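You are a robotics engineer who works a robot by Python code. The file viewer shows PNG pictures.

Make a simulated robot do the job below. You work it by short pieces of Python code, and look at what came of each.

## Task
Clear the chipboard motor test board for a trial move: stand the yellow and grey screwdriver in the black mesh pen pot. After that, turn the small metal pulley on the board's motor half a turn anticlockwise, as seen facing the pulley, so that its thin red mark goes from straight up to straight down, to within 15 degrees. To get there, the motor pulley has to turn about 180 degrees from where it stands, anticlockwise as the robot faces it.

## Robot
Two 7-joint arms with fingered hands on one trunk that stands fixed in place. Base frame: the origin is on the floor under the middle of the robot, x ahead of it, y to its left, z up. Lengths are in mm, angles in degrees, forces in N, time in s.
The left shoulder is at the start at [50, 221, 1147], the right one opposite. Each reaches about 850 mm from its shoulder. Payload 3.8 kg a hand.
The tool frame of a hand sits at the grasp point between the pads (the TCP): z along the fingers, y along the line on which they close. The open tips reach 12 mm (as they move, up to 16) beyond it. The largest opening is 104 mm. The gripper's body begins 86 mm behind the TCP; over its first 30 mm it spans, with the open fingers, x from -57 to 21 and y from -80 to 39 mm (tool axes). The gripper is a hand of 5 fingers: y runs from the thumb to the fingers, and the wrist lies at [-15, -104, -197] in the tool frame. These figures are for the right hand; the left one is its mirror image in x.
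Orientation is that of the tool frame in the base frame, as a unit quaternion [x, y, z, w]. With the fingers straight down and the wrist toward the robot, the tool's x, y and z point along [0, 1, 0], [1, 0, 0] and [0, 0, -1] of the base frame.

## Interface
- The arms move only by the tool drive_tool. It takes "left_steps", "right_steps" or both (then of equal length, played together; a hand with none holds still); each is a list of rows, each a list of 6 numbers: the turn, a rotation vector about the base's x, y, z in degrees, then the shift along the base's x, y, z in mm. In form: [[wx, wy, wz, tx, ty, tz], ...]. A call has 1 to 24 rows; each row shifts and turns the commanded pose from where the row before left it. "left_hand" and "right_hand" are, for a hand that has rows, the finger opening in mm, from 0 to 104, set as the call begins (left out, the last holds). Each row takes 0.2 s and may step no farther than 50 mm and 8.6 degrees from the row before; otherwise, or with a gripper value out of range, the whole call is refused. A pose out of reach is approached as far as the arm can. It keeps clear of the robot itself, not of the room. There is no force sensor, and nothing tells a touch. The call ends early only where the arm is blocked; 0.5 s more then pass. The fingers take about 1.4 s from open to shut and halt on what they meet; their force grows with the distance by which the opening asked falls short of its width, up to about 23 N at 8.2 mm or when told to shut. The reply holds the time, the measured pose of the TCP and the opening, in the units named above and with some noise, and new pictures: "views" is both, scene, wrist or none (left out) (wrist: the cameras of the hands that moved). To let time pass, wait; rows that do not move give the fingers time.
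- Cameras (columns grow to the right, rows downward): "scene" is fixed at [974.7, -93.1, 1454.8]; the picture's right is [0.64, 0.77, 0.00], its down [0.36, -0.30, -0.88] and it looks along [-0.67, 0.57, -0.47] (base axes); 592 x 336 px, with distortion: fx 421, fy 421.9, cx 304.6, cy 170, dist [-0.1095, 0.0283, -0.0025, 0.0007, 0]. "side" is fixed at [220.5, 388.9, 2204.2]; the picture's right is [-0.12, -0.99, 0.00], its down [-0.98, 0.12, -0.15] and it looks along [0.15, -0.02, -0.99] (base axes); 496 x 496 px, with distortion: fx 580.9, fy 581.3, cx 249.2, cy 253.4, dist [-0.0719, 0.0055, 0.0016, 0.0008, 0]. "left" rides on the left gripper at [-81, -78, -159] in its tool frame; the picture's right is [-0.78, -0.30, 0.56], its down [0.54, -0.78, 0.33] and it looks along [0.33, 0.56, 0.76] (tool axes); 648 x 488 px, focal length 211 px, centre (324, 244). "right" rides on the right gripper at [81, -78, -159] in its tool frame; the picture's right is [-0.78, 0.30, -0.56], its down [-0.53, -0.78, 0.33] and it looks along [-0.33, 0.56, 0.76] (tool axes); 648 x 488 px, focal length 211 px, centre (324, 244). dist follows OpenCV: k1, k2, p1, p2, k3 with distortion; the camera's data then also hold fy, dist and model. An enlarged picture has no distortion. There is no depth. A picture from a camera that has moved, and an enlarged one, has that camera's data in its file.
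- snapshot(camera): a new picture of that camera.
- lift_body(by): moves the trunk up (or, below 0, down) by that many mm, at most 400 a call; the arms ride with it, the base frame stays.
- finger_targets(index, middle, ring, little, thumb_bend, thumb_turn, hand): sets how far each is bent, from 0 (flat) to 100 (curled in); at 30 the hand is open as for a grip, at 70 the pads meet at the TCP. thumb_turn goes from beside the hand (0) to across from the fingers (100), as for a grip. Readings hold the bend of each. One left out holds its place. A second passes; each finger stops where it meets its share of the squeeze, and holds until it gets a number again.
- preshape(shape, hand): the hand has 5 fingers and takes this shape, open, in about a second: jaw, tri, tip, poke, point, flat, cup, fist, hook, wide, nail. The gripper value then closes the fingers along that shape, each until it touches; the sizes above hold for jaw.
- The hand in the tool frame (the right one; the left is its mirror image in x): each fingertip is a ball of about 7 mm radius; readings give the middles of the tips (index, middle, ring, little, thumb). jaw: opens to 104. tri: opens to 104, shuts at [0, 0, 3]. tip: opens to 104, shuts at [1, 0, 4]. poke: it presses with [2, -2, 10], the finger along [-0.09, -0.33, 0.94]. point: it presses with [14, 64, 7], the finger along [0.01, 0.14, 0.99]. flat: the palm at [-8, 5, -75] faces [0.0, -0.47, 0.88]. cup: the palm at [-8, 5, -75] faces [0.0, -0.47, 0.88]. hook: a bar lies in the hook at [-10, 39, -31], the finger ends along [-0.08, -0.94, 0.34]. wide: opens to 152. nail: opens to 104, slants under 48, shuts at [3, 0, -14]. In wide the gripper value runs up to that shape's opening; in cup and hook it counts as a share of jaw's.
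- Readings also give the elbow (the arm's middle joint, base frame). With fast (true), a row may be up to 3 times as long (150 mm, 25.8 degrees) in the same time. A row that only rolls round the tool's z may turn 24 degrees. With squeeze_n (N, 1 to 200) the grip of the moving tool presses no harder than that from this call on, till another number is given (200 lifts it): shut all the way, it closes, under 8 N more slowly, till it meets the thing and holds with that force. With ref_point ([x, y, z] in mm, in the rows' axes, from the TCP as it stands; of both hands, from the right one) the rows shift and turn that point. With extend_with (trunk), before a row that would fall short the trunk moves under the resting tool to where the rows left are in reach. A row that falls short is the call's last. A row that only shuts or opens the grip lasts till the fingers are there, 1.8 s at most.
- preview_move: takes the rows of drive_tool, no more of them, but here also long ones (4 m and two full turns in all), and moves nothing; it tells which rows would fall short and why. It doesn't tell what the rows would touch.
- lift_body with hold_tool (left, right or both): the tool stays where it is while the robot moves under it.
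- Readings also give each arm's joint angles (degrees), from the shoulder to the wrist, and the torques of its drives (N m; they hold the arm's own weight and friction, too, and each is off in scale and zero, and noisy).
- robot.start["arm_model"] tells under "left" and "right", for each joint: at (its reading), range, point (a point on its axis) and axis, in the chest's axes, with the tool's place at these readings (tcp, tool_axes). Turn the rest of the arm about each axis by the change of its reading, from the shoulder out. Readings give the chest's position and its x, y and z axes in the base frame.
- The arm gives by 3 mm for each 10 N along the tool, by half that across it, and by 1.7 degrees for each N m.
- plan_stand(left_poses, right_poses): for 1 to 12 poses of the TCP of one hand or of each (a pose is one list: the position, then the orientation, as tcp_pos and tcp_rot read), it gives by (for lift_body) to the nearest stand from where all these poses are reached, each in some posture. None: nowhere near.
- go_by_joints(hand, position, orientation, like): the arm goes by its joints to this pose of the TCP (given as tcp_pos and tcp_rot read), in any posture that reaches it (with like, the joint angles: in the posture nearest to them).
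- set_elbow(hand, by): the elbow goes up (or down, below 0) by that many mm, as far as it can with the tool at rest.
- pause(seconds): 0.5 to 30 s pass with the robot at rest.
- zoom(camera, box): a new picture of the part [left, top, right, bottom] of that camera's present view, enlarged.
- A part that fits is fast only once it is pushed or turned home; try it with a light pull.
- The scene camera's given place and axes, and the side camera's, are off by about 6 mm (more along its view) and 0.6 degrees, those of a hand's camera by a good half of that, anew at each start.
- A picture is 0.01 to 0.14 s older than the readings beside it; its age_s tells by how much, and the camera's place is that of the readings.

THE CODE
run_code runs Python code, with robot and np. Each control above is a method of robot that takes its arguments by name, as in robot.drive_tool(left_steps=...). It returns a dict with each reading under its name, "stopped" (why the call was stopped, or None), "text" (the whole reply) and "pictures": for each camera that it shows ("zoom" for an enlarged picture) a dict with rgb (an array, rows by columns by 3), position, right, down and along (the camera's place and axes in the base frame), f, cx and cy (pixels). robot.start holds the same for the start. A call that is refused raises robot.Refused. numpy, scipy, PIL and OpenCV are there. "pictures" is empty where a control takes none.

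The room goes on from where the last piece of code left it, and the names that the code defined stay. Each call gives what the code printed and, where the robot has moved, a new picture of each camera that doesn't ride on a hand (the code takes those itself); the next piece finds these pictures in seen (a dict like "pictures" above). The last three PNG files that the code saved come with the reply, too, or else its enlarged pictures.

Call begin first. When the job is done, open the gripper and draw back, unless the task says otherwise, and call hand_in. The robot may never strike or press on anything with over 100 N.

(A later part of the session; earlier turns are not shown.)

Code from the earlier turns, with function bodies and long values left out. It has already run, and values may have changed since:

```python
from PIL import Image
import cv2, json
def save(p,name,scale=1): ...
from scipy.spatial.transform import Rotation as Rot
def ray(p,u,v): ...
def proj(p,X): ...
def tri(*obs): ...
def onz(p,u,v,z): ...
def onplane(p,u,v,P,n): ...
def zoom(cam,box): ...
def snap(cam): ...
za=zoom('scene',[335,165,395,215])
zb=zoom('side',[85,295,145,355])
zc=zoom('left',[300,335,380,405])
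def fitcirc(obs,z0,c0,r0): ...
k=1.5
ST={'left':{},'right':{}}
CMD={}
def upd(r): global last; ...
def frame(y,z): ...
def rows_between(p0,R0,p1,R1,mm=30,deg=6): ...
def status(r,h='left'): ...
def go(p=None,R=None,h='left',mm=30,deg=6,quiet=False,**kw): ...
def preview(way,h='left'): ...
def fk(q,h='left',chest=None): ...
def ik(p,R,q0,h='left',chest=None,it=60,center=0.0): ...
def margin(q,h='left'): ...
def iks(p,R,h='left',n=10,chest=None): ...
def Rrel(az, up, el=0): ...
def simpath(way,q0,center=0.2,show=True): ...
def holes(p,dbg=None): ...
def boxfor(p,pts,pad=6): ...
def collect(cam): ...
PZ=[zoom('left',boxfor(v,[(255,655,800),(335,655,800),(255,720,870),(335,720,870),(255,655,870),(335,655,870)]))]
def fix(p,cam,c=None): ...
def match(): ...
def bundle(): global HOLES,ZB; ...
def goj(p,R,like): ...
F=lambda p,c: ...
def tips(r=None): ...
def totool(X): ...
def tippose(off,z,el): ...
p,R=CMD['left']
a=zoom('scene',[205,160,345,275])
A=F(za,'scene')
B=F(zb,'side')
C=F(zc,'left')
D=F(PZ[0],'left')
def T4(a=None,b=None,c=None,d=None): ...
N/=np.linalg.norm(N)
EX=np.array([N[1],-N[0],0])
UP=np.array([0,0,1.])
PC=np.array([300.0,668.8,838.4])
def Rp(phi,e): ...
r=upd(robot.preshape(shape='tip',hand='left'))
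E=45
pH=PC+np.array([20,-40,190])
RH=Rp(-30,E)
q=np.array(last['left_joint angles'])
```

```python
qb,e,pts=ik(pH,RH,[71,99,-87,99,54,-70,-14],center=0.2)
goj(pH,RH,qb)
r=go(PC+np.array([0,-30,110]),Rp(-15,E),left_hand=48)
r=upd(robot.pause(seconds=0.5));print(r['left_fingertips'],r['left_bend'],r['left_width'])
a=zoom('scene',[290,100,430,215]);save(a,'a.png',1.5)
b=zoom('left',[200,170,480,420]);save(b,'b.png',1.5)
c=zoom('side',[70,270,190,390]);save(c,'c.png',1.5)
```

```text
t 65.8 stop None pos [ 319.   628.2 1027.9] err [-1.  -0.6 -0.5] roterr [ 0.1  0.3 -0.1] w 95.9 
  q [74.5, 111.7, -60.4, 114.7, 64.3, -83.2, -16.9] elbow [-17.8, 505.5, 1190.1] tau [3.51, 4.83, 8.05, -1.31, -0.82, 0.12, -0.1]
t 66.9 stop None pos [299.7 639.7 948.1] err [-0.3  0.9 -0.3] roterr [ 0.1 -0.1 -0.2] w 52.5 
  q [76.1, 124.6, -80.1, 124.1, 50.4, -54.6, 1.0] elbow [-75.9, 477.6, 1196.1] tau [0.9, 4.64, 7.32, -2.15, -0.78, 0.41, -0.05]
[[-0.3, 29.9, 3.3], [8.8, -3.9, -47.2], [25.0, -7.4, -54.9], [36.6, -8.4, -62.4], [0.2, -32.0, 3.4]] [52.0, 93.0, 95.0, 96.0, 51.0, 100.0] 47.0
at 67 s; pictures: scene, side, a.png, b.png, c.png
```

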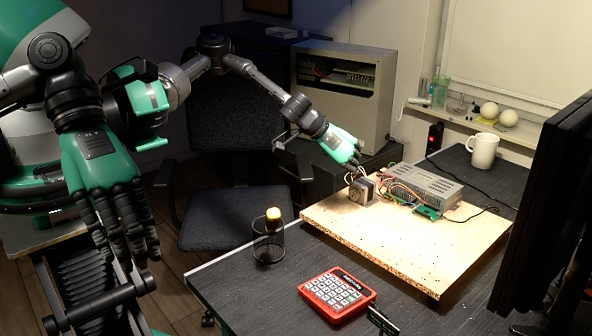

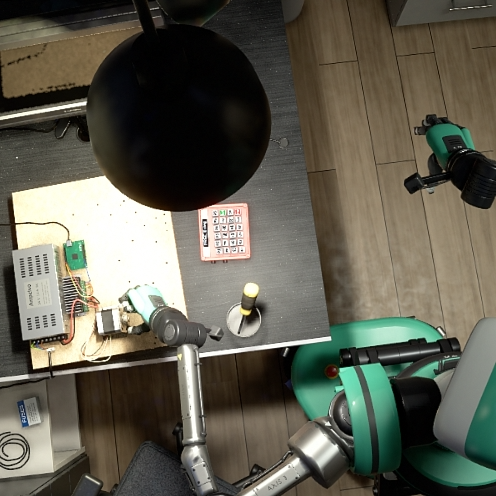

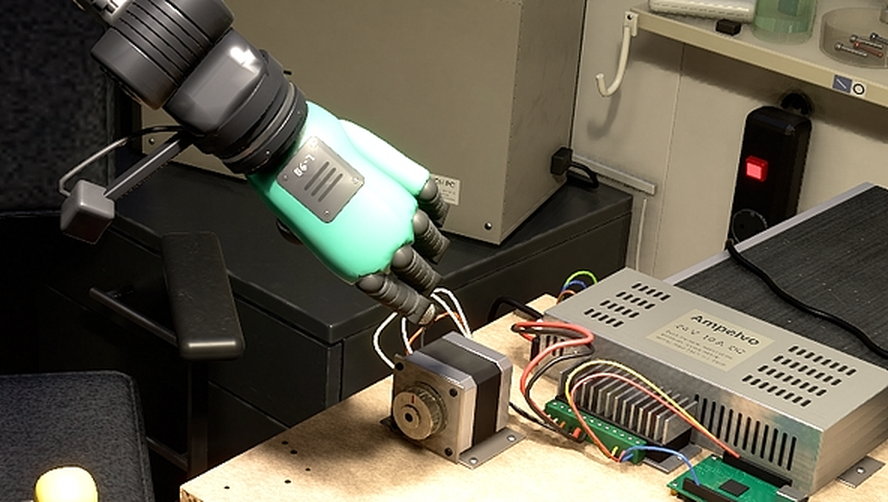

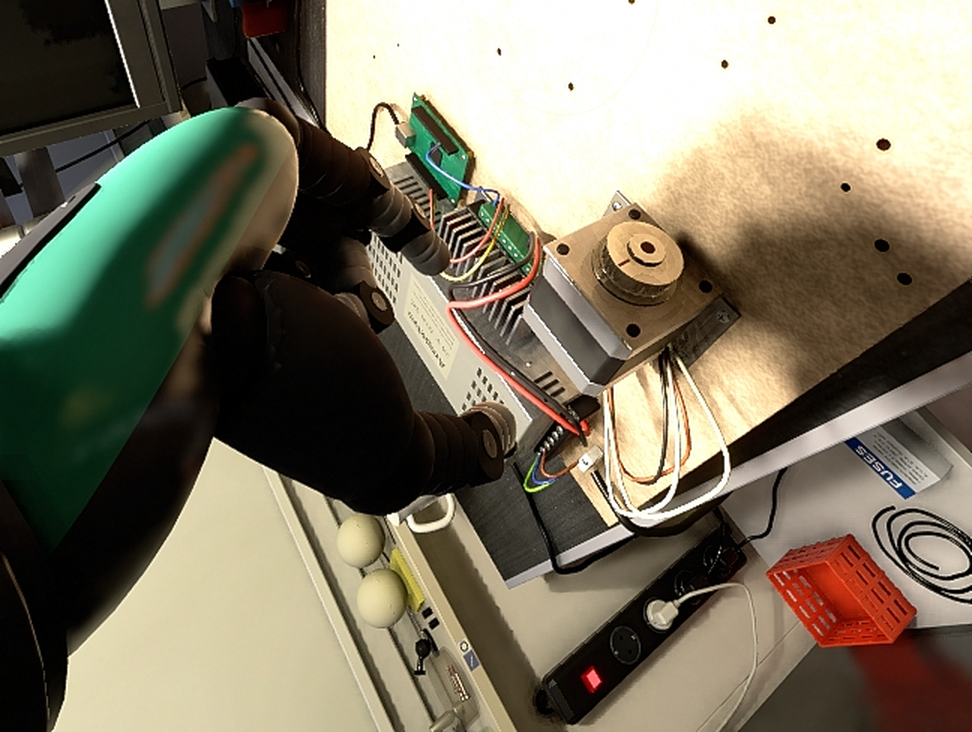

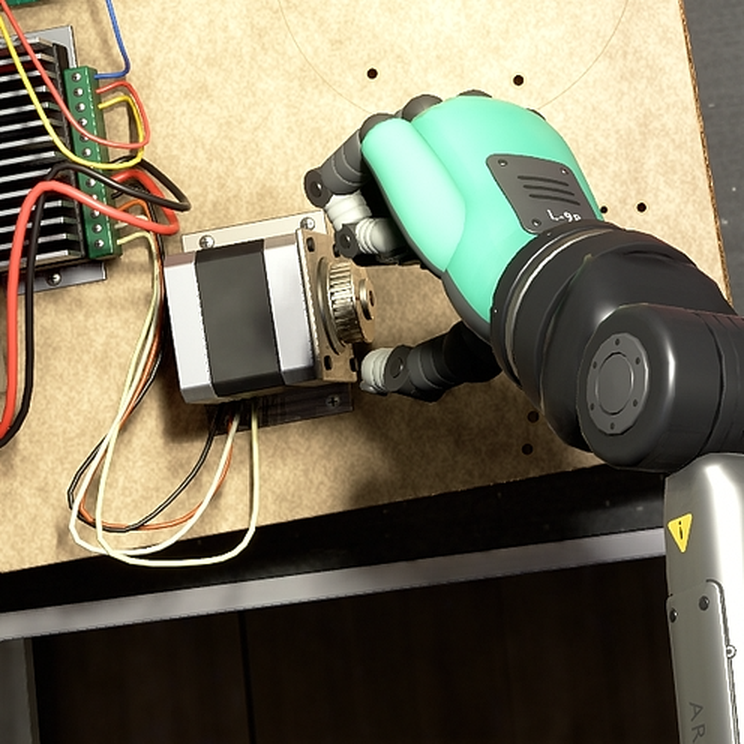

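```python
collect('left')
E=48
def ppose(phi,depth=3.0,e=None,off=np.zeros(3)):
    R=Rp(phi,E if e is None else e);return PC+N*depth-R.apply([0,0,3.3])+off,R
print(preview([ppose(-40,-25),ppose(-40),ppose(-10),ppose(20),ppose(20,-20),ppose(-40,-20)])['text'])
p,R=ppose(-15,-25);go(p+[0,0,30],R,mm=20);go(p,R,mm=10)
r=upd(robot.pause(seconds=0.5))
collect('left')
a=zoom('scene',[315,155,405,220]);save(a,'a.png',1.5)
b=zoom('left',[270,200,410,340]);save(b,'b.png',1.5)
c=zoom('side',[90,285,165,360]);save(c,'c.png',1.5)
print(tips())
```

```text
left [333.  67. 613. 320.] 22
left [282.  13. 388. 215.] 27
every row is in reach
left fingertips at the last pose, as now bent (base frame): [[323.0, 650.0, 819.0], [327.0, 623.0, 874.0], [335.0, 630.0, 889.0], [341.0, 633.0, 900.0], [276.0, 648.0, 859.0]]
t 68.7 stop None pos [300.7 642.  870. ] err [-0.9  0.4 -0.8] roterr [ 0.3 -0.  -0.1] w 48.4 
  q [73.6, 117.8, -91.7, 118.7, 39.1, -47.6, 13.2] elbow [-50.0, 491.6, 1188.3] tau [2.48, 6.15, 6.51, -0.72, -0.7, 0.2, -0.14]
t 69.6 stop None pos [300.7 641.8 840.2] err [-0.9  0.2 -0.6] roterr [ 0.3 -0.  -0.1] w 48.4 
  q [73.0, 114.8, -95.9, 116.5, 33.6, -45.5, 18.7] elbow [-37.8, 498.2, 1184.7] tau [1.69, 6.07, 6.62, -0.34, -0.73, 0.06, -0.02]
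left [279.  62. 560. 364.] 17
left [218.   0. 309. 232.] 16
[[330.1 645.2 830.1]
 [308.3 616.8 880.9]
 [309.  623.6 897.9]
 [311.3 627.2 911. ]
 [269.  643.1 846.5]]
at 70 s; pictures: scene, side, a.png, b.png, c.png
```

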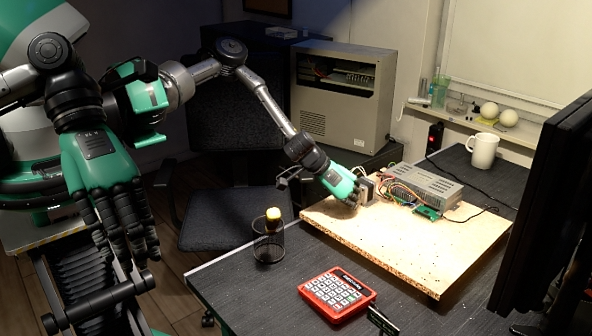

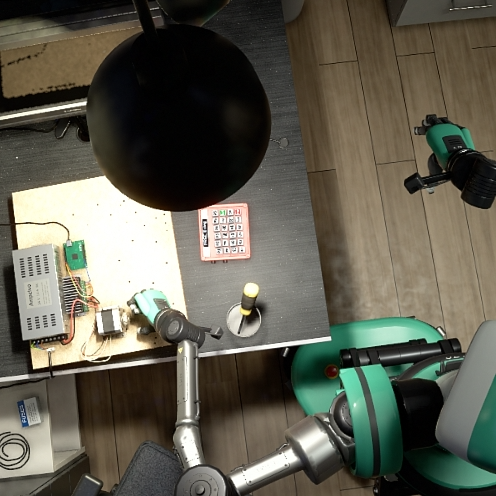

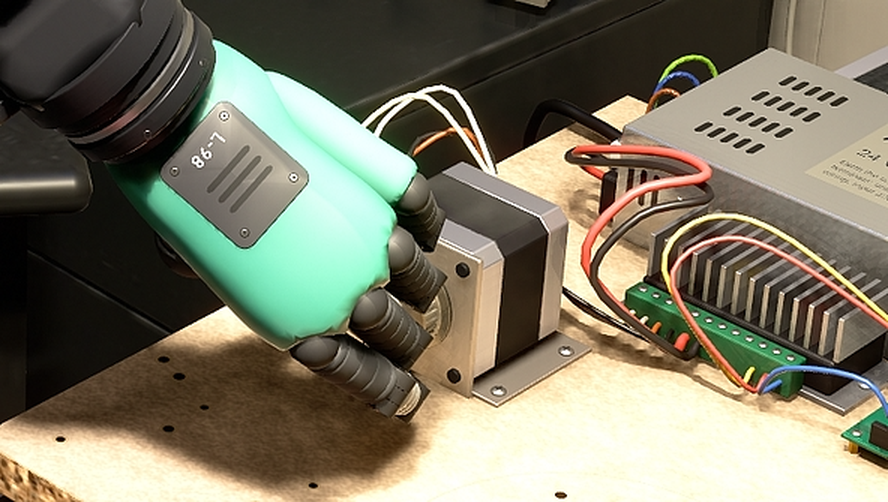

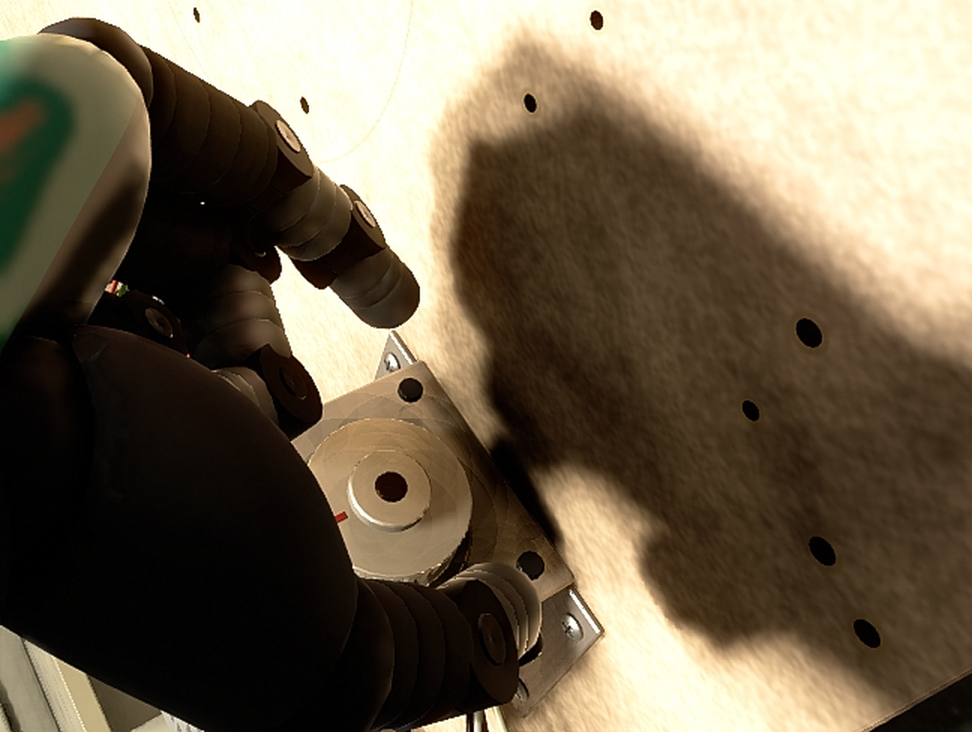

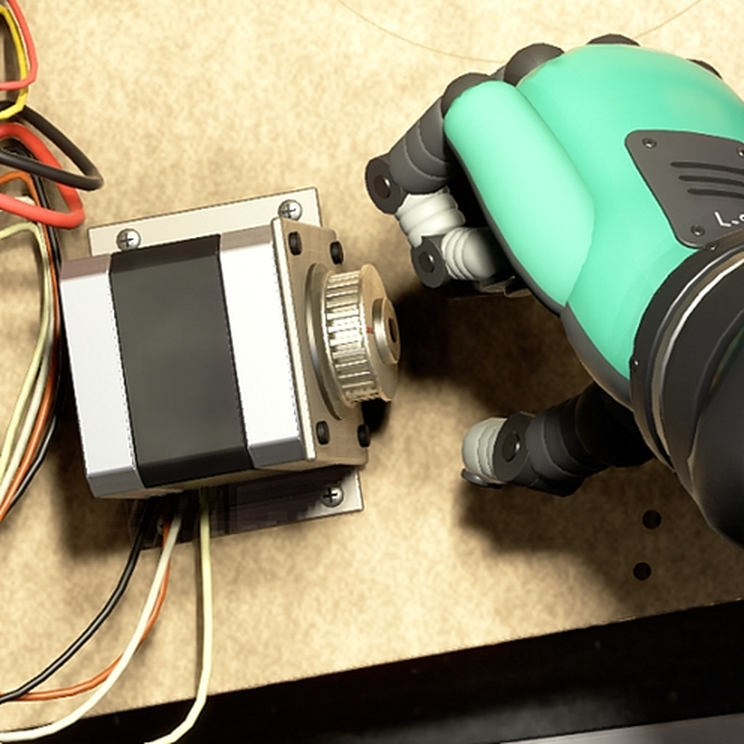

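```python
bundle()
A=F(za,'scene');B=F(zb,'side');D=F(PZ[0],'left');G=F(b,'left')
def T5(a=None,b=None,d=None,g=None):
    return tri(*[(P,u[0]/k,u[1]/k) for P,u in ((A,a),(B,b),(D,d),(G,g)) if u is not None])
bore=T5((317,309),(553,288),(562,281),(391,486));print('bore',bore)
print('screw bot +x',T5((408,389),(482,191),(514,143),(411,390)))
print('screw bot -x',T5((285,327),(516,420),(607,421),(531,566)))
print('mark inner',T5((326,276),(527,288),(517,292),(346,516)))
aF=F(a,'scene');cF=F(c,'side')
X,e=tri((aF,433/k,225/k),(cF,385/k,184/k));print('little PIP',X,e,totool(X))
T=tips()
print('index',proj(G,T[0])*k,proj(aF,T[0])*k,'thumb',proj(G,T[4])*k,proj(cF,T[4])*k)
print('thumb tri',tri((G,503/k,600/k),(cF,484/k,447/k)),T[4])
print('nail tri',tri((G,535/k,650/k),(cF,463/k,477/k)))
```

```text
34 324 rms 0.18943243190518988 ZB 809.437736608745 +- 1.0801154791936323 hole sd [0.6 0.7]
left [0.02, -0.22, 0.14, -0.11, 0.22, -0.34]
scene [0.09, 0.84, 0.06, -2.76, -5.31, -1.46]
side [-0.14, 0.0, 0.38, -0.53, 0.41, -4.82]
bore (array([301. , 664.5, 840.1]), array([0.5, 0.3, 0.4, 0.4]))
screw bot +x (array([322.7, 680.9, 817.3]), array([0.3, 0.1, 0.5, 0.4]))
screw bot -x (array([277.6, 678.4, 817.5]), array([0.3, 0.2, 0.4, 0.5]))
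mark inner (array([300.8, 667.4, 849.6]), array([0.5, 0.1, 0.6, 0.6]))
little PIP [331.2 652.5 895.6] [0.6 0.6] [ 48.3  15.8 -38.8]
index [378.3 292.9] [402.6 389.7] thumb [490.8 615.2] [490.1 450. ]
thumb tri (array([270.2, 645.2, 842.3]), array([0.1, 0.1])) [269.  643.1 846.5]
nail tri (array([262.7, 651.5, 839.3]), array([1., 1.]))
at 70 s; pictures: none, as the robot has not moved
```

```python
PC=np.array([300.8,667.9,840.0])
def arc(ph0,ph1,depth,step=5,**kw):
    n=max(1,int(np.ceil(abs(ph1-ph0)/step)));rows=[];p0,R0=CMD['left']
    for i in range(1,n+1):
        p,R=ppose(ph0+(ph1-ph0)*i/n,depth);rows+=rows_between(p0,R0,p,R,45,8.5);p0,R0=p,R
    r=upd(robot.drive_tool(left_steps=rows,**kw))
    if r['stopped']: print(r['text']);CMD['left']=[ST['left']['p'].copy(),ST['left']['R']]
    else: CMD['left']=[p0,R0]
    status(r);return r
def look():
    global a,b,c
    a=zoom('scene',[315,155,405,220]);save(a,'a.png',1.5)
    b=zoom('left',[270,200,410,340]);save(b,'b.png',1.5)
    c=zoom('side',[90,285,165,360]);save(c,'c.png',1.5)
    T=tips();d=T[[0,4]]-PC;print('tips rel (ex,n,up)',np.column_stack([d@EX,d@N,d@UP]).round(1).tolist(),'w',last['left_width'])
arc(-15,-38,-25)
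go(*ppose(-38,-8),mm=6);go(*ppose(-38,3),mm=3)
upd(robot.pause(seconds=0.5));look()
```

```text
t 71.7 stop None pos [303.3 639.6 842.4] err [-0.  -1.2  0.5] roterr [-0.  -0.1 -0. ] w 48.4 
  q [68.7, 102.4, -85.0, 106.2, 53.1, -66.7, -5.0] elbow [22.3, 512.3, 1165.8] tau [5.13, 7.56, 6.89, -1.11, -0.71, 0.02, -0.02]
t 72.6 stop None pos [302.7 658.9 841.3] err [ 0.   1.1 -0.6] roterr [ 0.1 -0.1 -0.2] w 48.4 
  q [68.4, 102.4, -84.9, 103.1, 54.1, -64.8, -7.5] elbow [22.3, 512.3, 1165.8] tau [4.79, 6.84, 6.65, -0.92, -0.65, 0.11, -0.04]
t 73.8 stop None pos [302.1 669.4 841.4] err [-0.2  0.7 -0.5] roterr [-0.  -0.1 -0.1] w 48.4 
  q [68.2, 102.3, -84.8, 101.2, 54.9, -63.5, -9.1] elbow [22.3, 512.3, 1165.8] tau [5.25, 7.57, 7.05, -1.16, -0.7, 0.11, -0.03]
tips rel (ex,n,up) [[24.6, 3.5, -19.6], [-25.4, 3.7, 19.2]] w 48.4
at 74 s; pictures: scene, side, a.png, b.png, c.png
```

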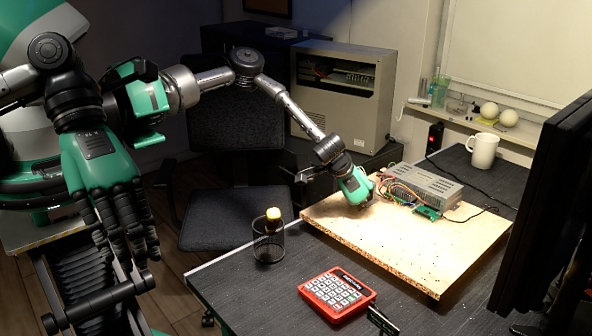

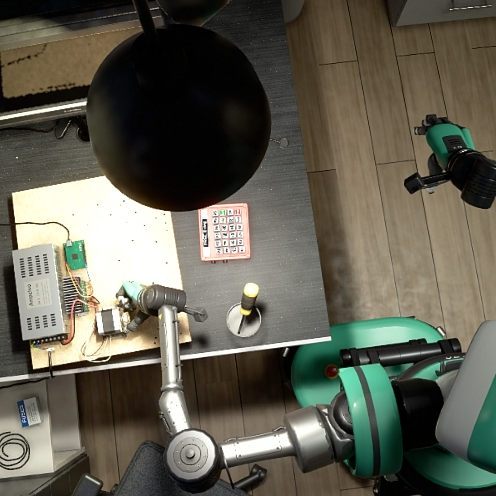

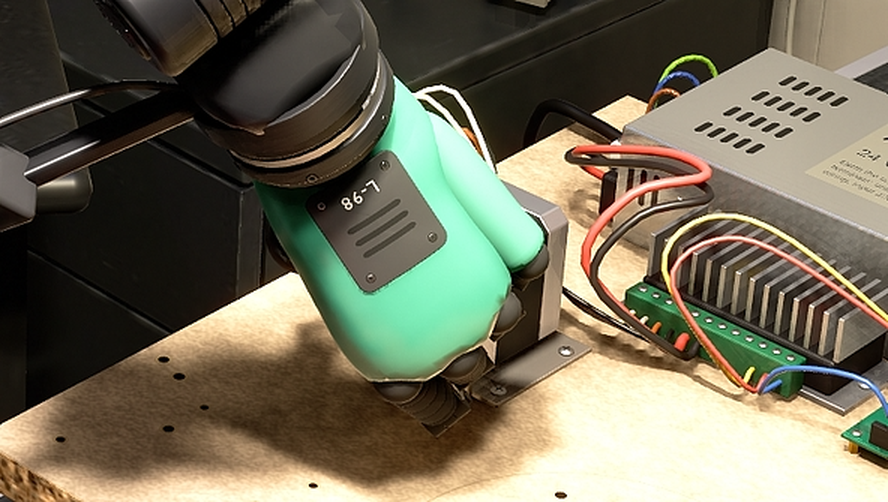

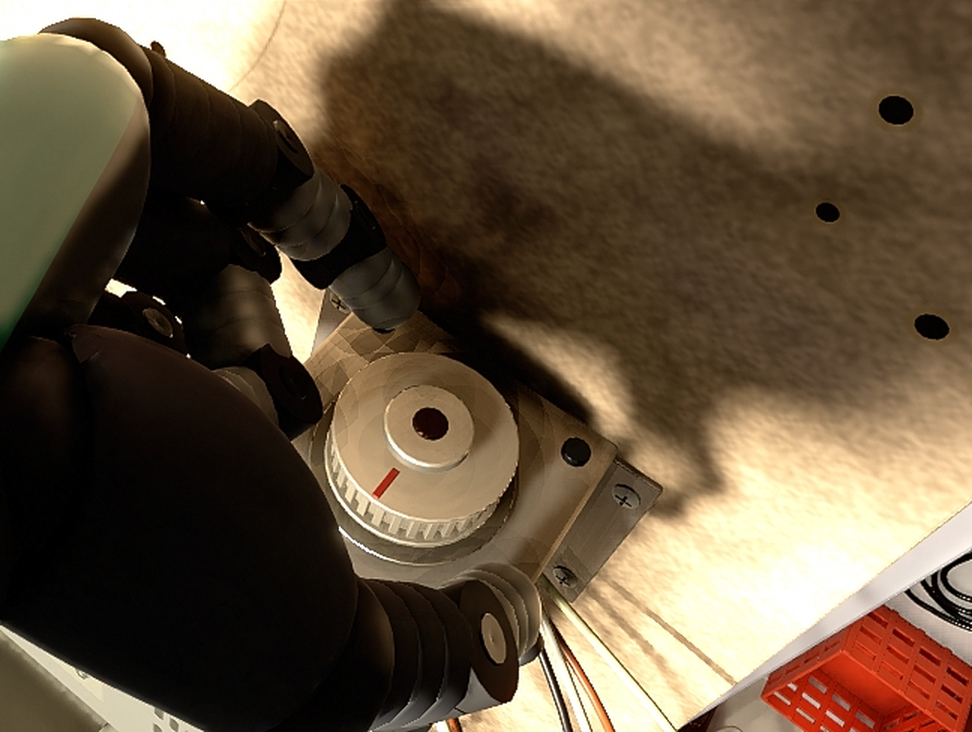

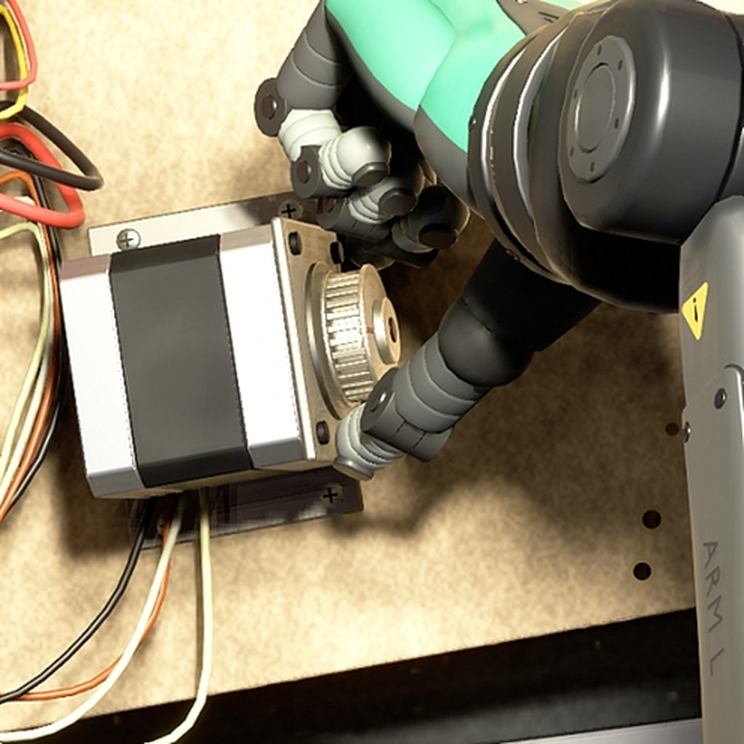

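```python
def mark(p,cam):
    P=F(p,cam);im=np.asarray(p['rgb']).astype(float)
    Rr_,Gg,Bb=im[...,0],im[...,1],im[...,2]
    m=(Rr_>45)&(Rr_>2.3*Gg)&(Rr_>2.3*Bb)
    vs,us=np.nonzero(m);out=[]
    for u,v in zip(us,vs):
        d=onplane(P,u,v,PC,N)-PC;rr=np.hypot(d@EX,d@UP)
        if 8<rr<18: out.append((d@EX,d@UP))
    if len(out)<4: return None
    x,z=np.median(out,0);return round(float(np.degrees(np.arctan2(-x,z))),1),len(out)
print(mark(b,'left'),mark(za,'scene'))
go(*ppose(-38,3.7),mm=3,quiet=True)
r=upd(robot.drive_tool(left_steps=[[0]*6],left_hand=0,squeeze_n=8));status(r)
upd(robot.pause(seconds=0.5));look();print(mark(b,'left'),last['left_fingertips'])
```

```text
(9.0, 112) (0.3, 28)
t 77.0 stop None pos [303.8 670.8 840.8] err [ 1.5  1.4 -1.1] roterr [-0.1 -0.3  0.2] w 25.1 
  q [68.2, 102.2, -84.7, 101.0, 54.8, -63.6, -9.0] elbow [23.1, 510.3, 1165.9] tau [5.96, 6.57, 7.39, -0.16, -0.28, 0.33, -0.05]
tips rel (ex,n,up) [[15.9, 5.7, -13.3], [-15.5, 4.0, 11.4]] w 25.1
(2.4, 113) [[-0.1, 18.7, 4.5], [9.1, -2.5, -57.7], [25.7, -6.0, -64.7], [36.2, -6.8, -69.1], [-1.1, -21.3, 3.1]]
at 78 s; pictures: scene, side, a.png, b.png, c.png
```

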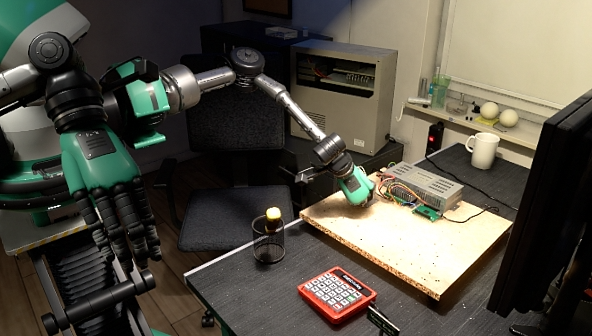

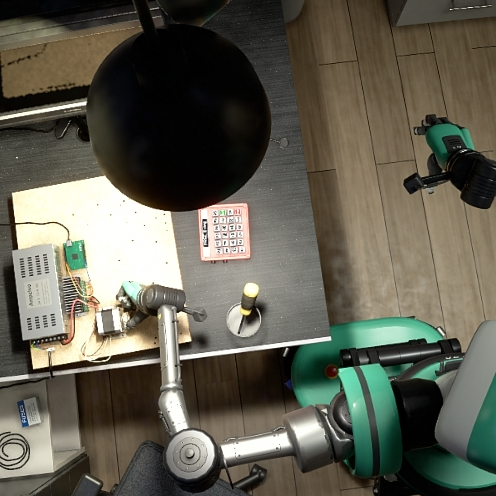

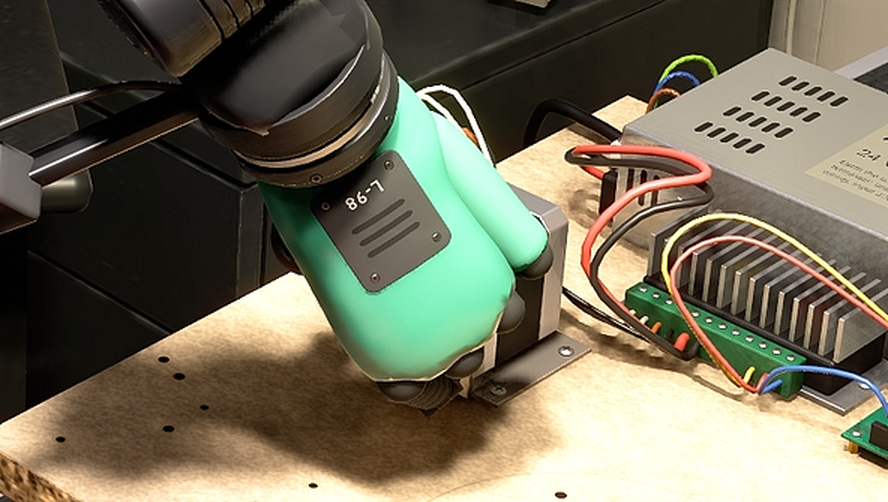

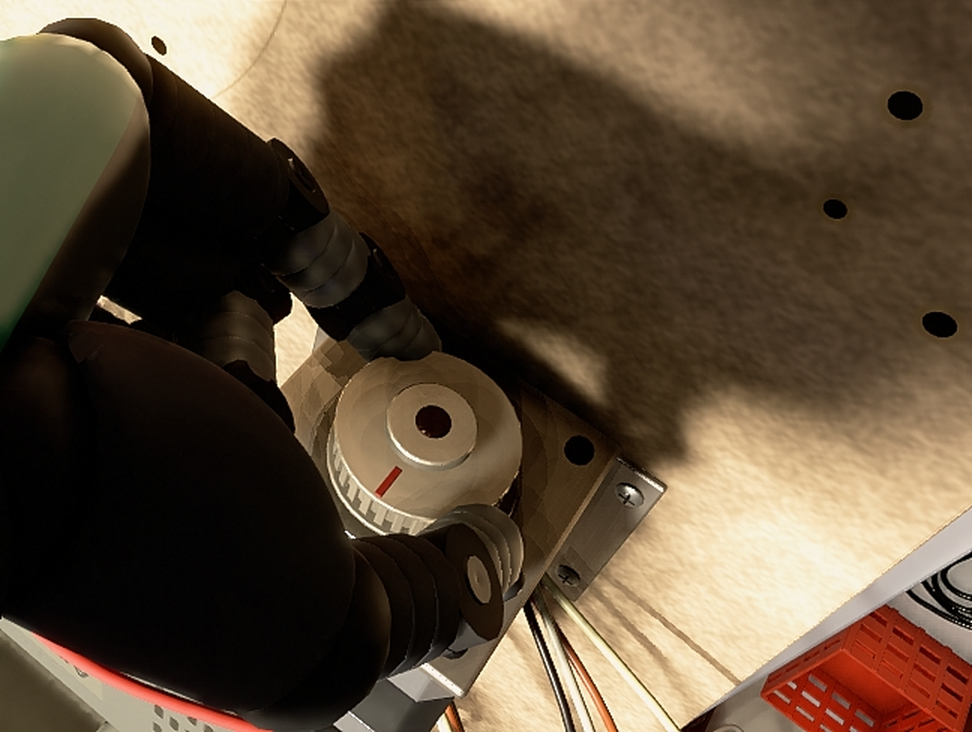

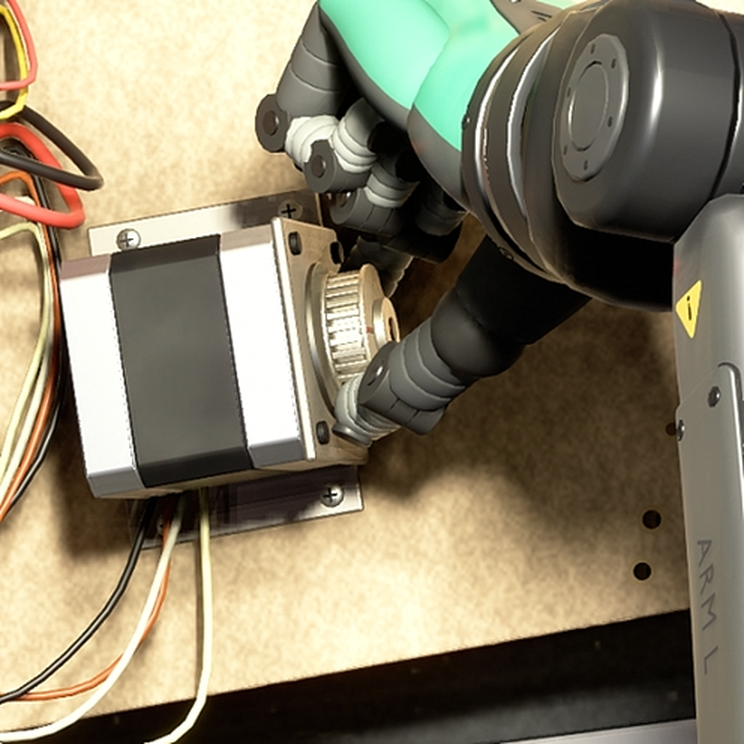

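```python
def disp(name='d.png'):
    z=zoom('side',[190,198,256,268]);im=Image.fromarray(np.asarray(z['rgb']).astype(np.uint8)).rotate(-90);im.save(name);return z
arc(-38,-13,3.7,step=3)
upd(robot.pause(seconds=0.5));look();print(mark(b,'left'),last['left_fingertips']);disp()
```

```text
t 79.8 stop None pos [302.1 669.9 842.7] err [0.8 0.5 0.3] roterr [0.1 0.  0.3] w 22.9 
  q [74.2, 115.2, -96.8, 112.1, 34.8, -40.8, 16.6] elbow [-40.4, 499.7, 1184.3] tau [2.39, 6.37, 6.99, -0.3, -0.35, 0.31, -0.09]
tips rel (ex,n,up) [[18.3, 5.7, -5.1], [-20.4, 4.1, 4.8]] w 22.9
(28.1, 25) [[0.1, 18.3, 5.2], [9.5, -1.7, -58.7], [25.5, -5.0, -65.6], [36.2, -6.8, -69.1], [-0.2, -21.7, 3.6]]
at 80 s; pictures: scene, side, b.png, c.png, d.png
```

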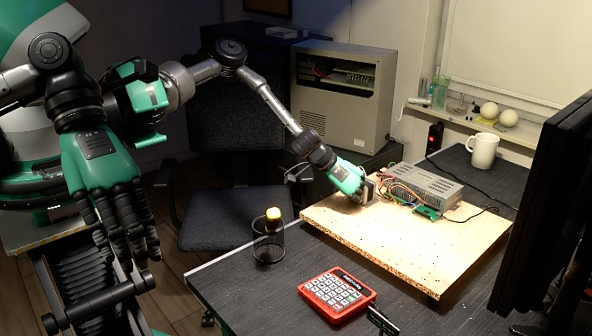

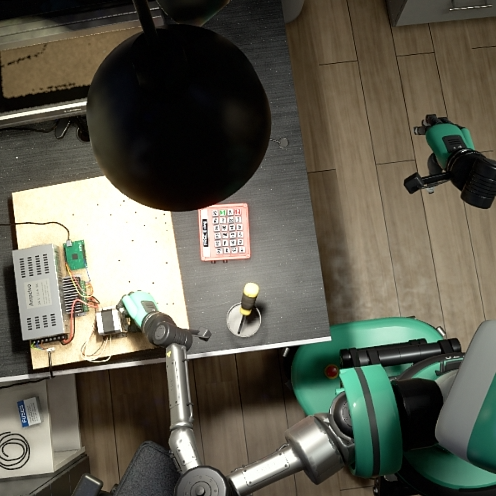

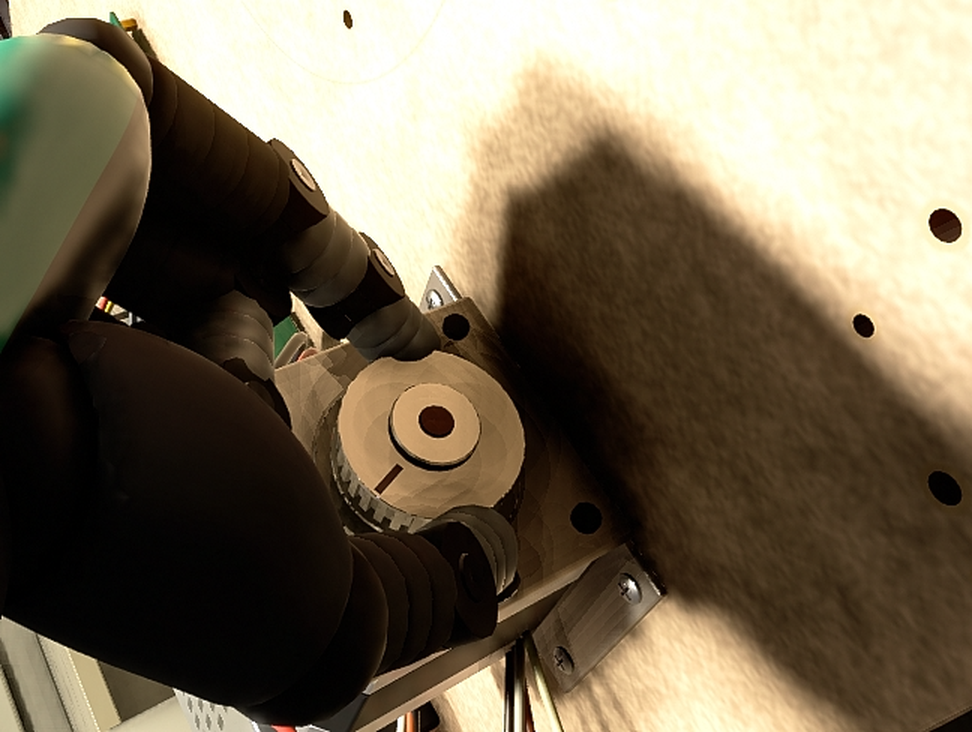

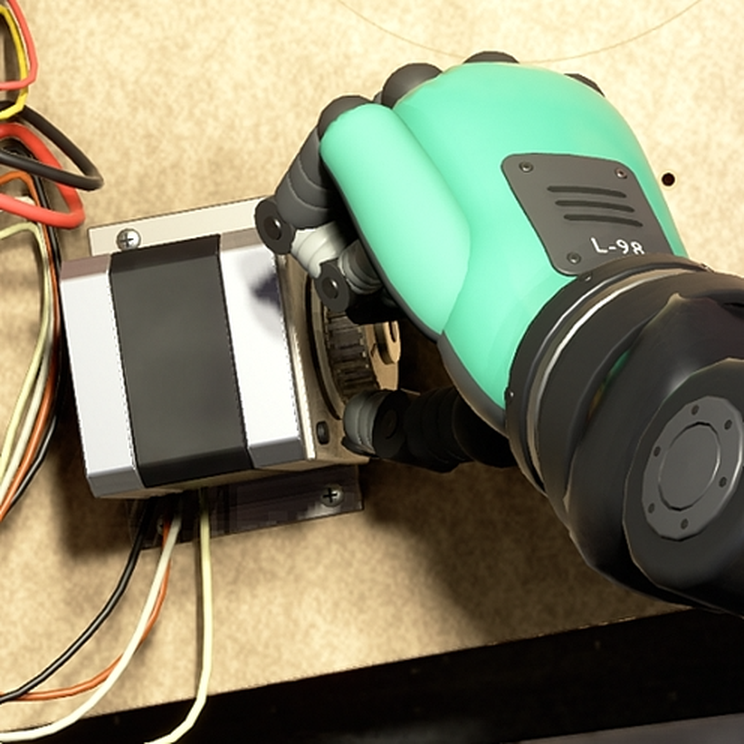

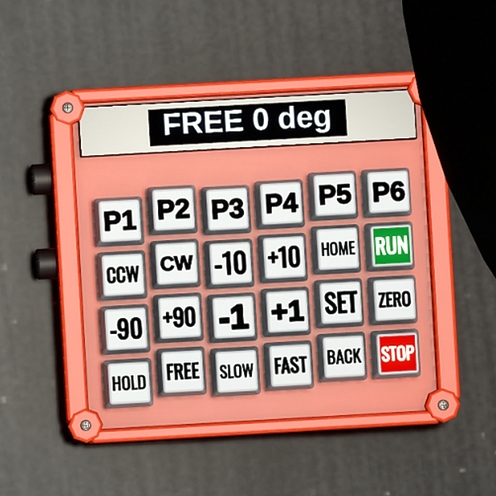

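```python
def mark2(p,cam):
    P=F(p,cam);im=np.asarray(p['rgb']).astype(float)
    # flat picture of the flange face, seen facing the pulley
    s=10;g=np.arange(-30*s,30*s)/s;Xg,Zg=np.meshgrid(g,-g)
    W=PC+Xg[...,None]*EX+Zg[...,None]*UP-P['position']
    u=P['cx']+P['f']*(W@P['right'])/(W@P['along']);v=P['cy']+P['f']*(W@P['down'])/(W@P['along'])
    return cv2.remap(im.astype(np.uint8),u.astype(np.float32),v.astype(np.float32),cv2.INTER_CUBIC)
arc(-13,9,3.7,step=3)
b=zoom('left',[270,200,410,340]);print(mark(b,'left'));f1=mark2(b,'left')
r=upd(robot.drive_tool(left_steps=[[0]*6]*2,left_hand=46));print(r['left_width'])
upd(robot.pause(seconds=0.5))
b=zoom('left',[270,200,410,340]);print(mark(b,'left'));f2=mark2(b,'left')
go(*ppose(9,-10),mm=7)
arc(9,-38,-10,step=5)
go(*ppose(-38,3.7),mm=4)
upd(robot.pause(seconds=0.5))
b=zoom('left',[270,200,410,340]);print(mark(b,'left'));f3=mark2(b,'left')
save(b,'b.png',1.5);Image.fromarray(np.hstack([f1,f2,f3])).save('a.png')
```

```text
t 82.2 stop None pos [301.7 669.8 841.8] err [ 1.3  0.4 -0.6] roterr [-0.1  0.1  0.1] w 24.9 
  q [95.3, 126.1, -117.9, 115.0, -1.1, -27.7, 45.0] elbow [-100.7, 470.7, 1138.4] tau [-0.53, 0.5, 6.41, 1.6, -0.42, 0.73, 0.14]
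(41.3, 22)
47.7
(41.8, 75)
t 85.9 stop None pos [300.9 655.5 842.9] err [ 0.  -0.2  0.5] roterr [-0.2 -0.  -0.2] w 47.7 
  q [95.6, 126.8, -118.6, 117.5, -2.0, -29.4, 45.3] elbow [-106.4, 469.3, 1140.7] tau [-0.7, 0.98, 7.62, 0.3, -0.5, -0.06, -0.12]
t 88.2 stop None pos [303.4 654.1 841.6] err [ 0.6 -1.7 -0.3] roterr [-0.  -0.1 -0.3] w 47.7 
  q [68.7, 102.5, -85.1, 103.7, 54.0, -65.1, -7.3] elbow [22.4, 512.5, 1166.9] tau [5.17, 7.42, 7.27, -1.13, -0.76, -0.09, 0.05]
t 89.3 stop None pos [303.9 668.4 842. ] err [ 1.6 -1.   0.1] roterr [-0.1 -0.3 -0.3] w 47.7 
  q [68.5, 102.3, -84.9, 101.1, 55.0, -63.6, -9.3] elbow [22.3, 514.7, 1165.3] tau [5.13, 7.79, 7.04, -1.01, -0.76, 0.11, 0.03]
(44.9, 117)
at 90 s; pictures: scene, side, b.png, a.png
```

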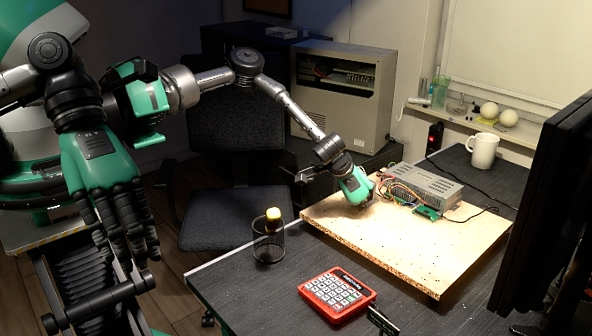

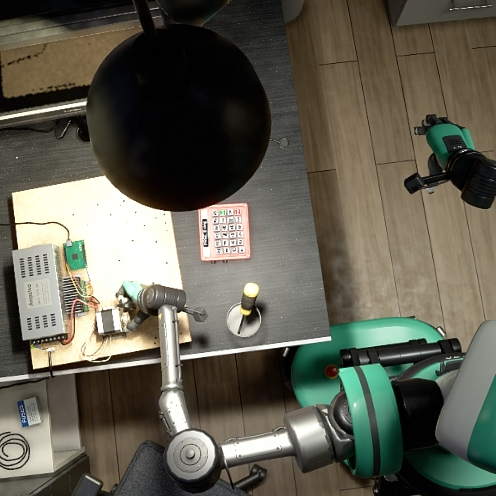

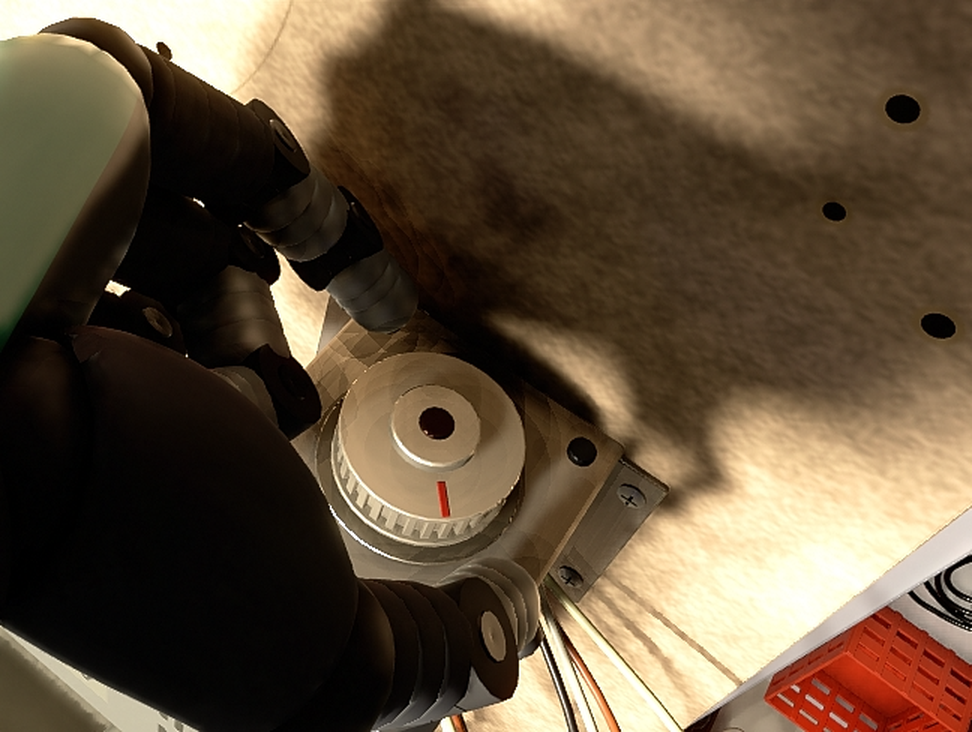

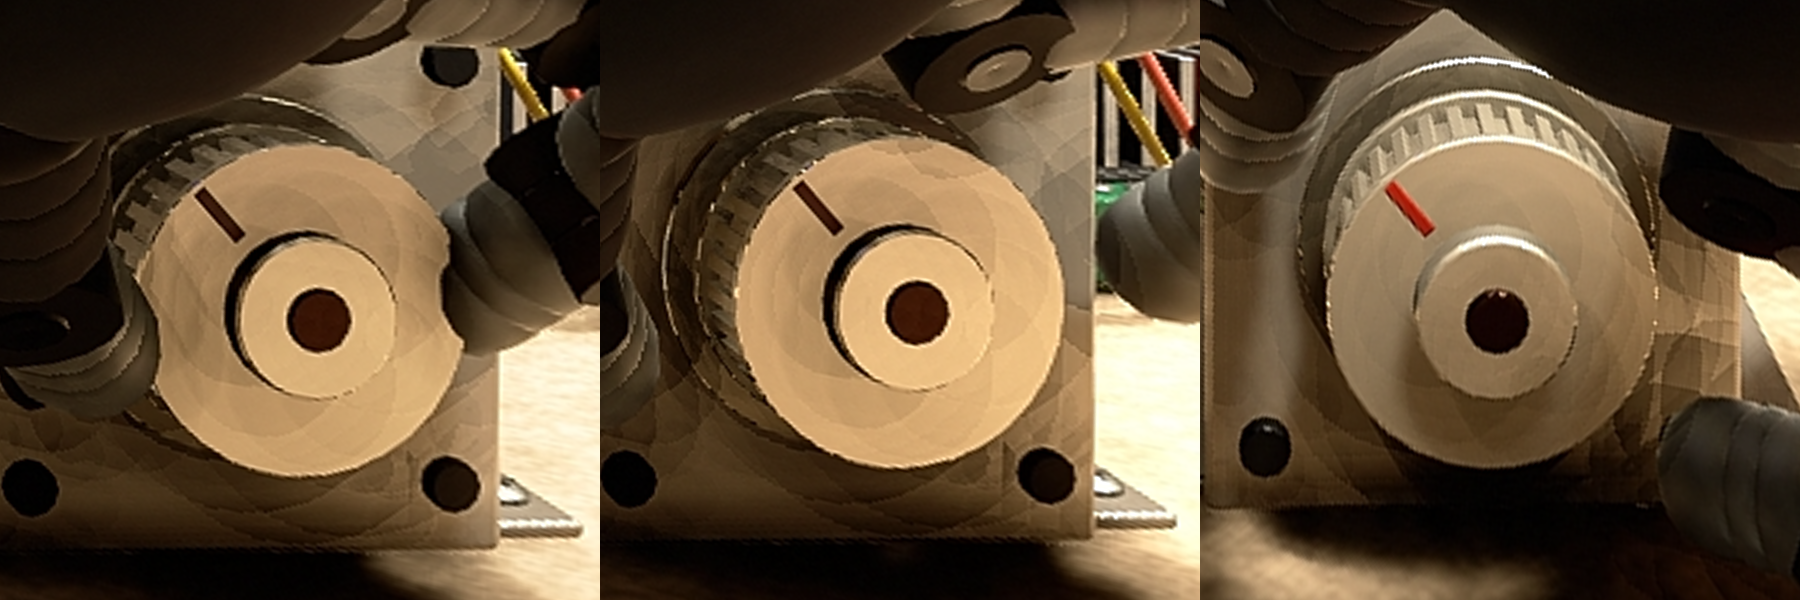

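```python
def flat():
    global b
    b=zoom('left',[270,200,410,340]);print('mark',mark(b,'left'));return mark2(b,'left')
def stroke(ph0,ph1):
    r=upd(robot.drive_tool(left_steps=[[0]*6],left_hand=0,squeeze_n=8));print('pinch',r['left_width'])
    upd(robot.pause(seconds=0.5))
    if not 20<last['left_width']<33: raise RuntimeError('pinch missed')
    r=arc(ph0,ph1,3.7,step=3)
    if r['stopped']: raise RuntimeError('stopped')
    r=upd(robot.drive_tool(left_steps=[[0]*6]*2,left_hand=46))
    upd(robot.pause(seconds=0.5))
    return flat()
def rewind(ph1,ph0):
    go(*ppose(ph1,-10),mm=7,quiet=True);arc(ph1,ph0,-10,step=5);go(*ppose(ph0,3.7),mm=4)
    upd(robot.pause(seconds=0.5));return flat()
f1=stroke(-38,9);rewind(9,-38);f2=stroke(-38,9);f3=rewind(9,-38)
Image.fromarray(np.hstack([f1,f2,f3])).save('a.png')
```

```text
pinch 25.2
t 95.7 stop None pos [299.5 668.9 843.2] err [-0.9 -0.5  0.8] roterr [ 0.1 -0.   0.1] w 25.9 
  q [94.8, 126.3, -117.6, 115.1, -1.9, -27.5, 45.9] elbow [-100.2, 471.2, 1143.1] tau [-0.26, -0.48, 5.82, 1.27, -0.28, 0.66, 0.11]
mark (91.8, 31)
t 101.3 stop None pos [304.5 655.3 840.9] err [ 1.7 -0.5 -1. ] roterr [ 0.2  0.2 -0.2] w 44.6 
  q [69.1, 101.8, -85.6, 103.1, 53.7, -65.5, -7.1] elbow [24.4, 511.2, 1165.9] tau [4.97, 6.92, 6.89, -1.27, -0.85, -0.01, 0.01]
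t 102.4 stop None pos [303.5 669.3 842.3] err [ 1.2 -0.1  0.4] roterr [ 0.1 -0.  -0.1] w 44.7 
  q [68.8, 101.7, -85.5, 100.7, 54.5, -63.9, -9.1] elbow [24.4, 511.2, 1165.9] tau [3.78, 7.4, 7.2, -1.27, -0.81, -0.05, -0.09]
mark (89.9, 100)
pinch 26.9
t 108.5 stop None pos [302.6 669.6 842.2] err [ 2.2  0.2 -0.2] roterr [ 0.  -0.1  0.4] w 25.9 
  q [94.9, 125.7, -118.0, 114.8, -2.2, -27.9, 46.4] elbow [-101.6, 472.8, 1141.6] tau [0.12, -0.45, 5.65, 2.18, -0.36, 0.92, 0.13]
mark None
t 113.8 stop None pos [303.8 656.3 842.4] err [1.  0.5 0.5] roterr [ 0.1  0.1 -0.2] w 46.3 
  q [66.2, 102.1, -82.9, 103.2, 54.3, -65.0, -7.1] elbow [24.2, 513.3, 1168.4] tau [5.18, 7.37, 6.73, -1.27, -0.72, -0.08, -0.06]
t 114.9 stop None pos [304.8 669.3 840.4] err [ 2.5 -0.1 -1.5] roterr [ 0.  -0.  -0.1] w 46.3 
  q [66.0, 102.0, -82.8, 100.9, 55.1, -63.5, -9.0] elbow [24.0, 513.3, 1168.0] tau [4.8, 7.74, 7.18, -1.18, -0.75, 0.08, 0.01]
mark (129.4, 77)
at 115 s; pictures: scene, side, a.png
```

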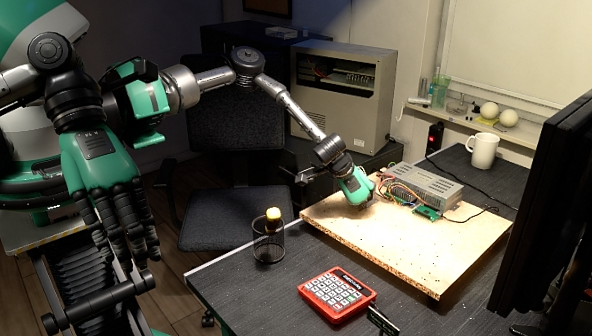

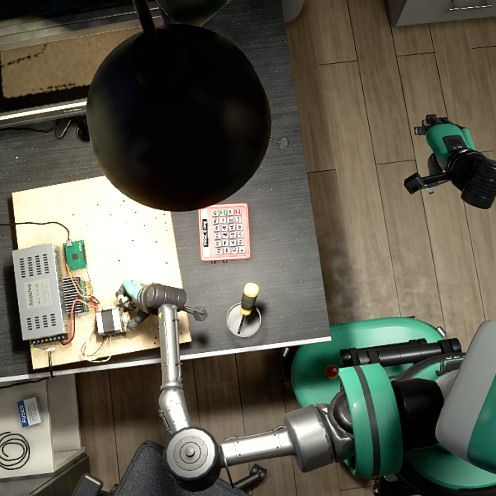

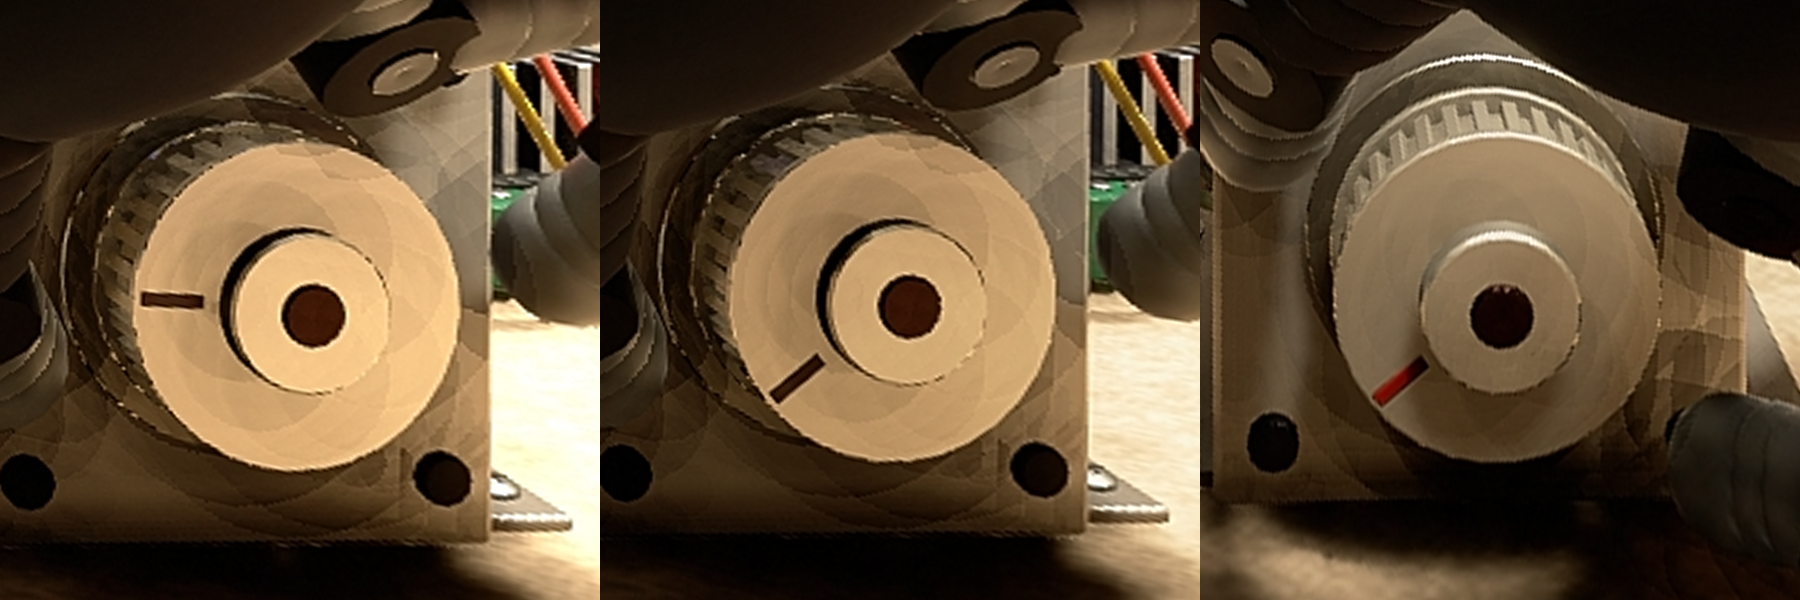

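```python
f1=stroke(-38,14)
go(*ppose(14,-12),mm=7,quiet=True);arc(14,-20,-12,step=5)
upd(robot.pause(seconds=0.5));f2=flat()
Image.fromarray(np.hstack([f1,f2])).save('a.png')
```

```text
pinch 28.2
t 121.4 stop None pos [302.4 669.2 844. ] err [ 2.2 -0.2  1.6] roterr [0.2 0.1 0.3] w 26.7 
  q [101.8, 129.0, -123.3, 114.5, -11.2, -25.9, 51.6] elbow [-111.1, 463.3, 1123.9] tau [-0.47, -2.33, 6.02, 1.06, -0.5, 0.27, 0.04]
mark (177.3, 9)
t 126.4 stop None pos [304.4 653.1 841.9] err [ 2.2 -0.6 -0.4] roterr [ 0.3  0.2 -0.2] w 45.1 
  q [70.9, 111.9, -92.0, 112.3, 41.3, -48.4, 10.4] elbow [-20.5, 501.0, 1186.4] tau [2.7, 6.52, 7.31, -1.09, -0.61, 0.05, 0.01]
mark None
at 127 s; pictures: scene, side, a.png
```

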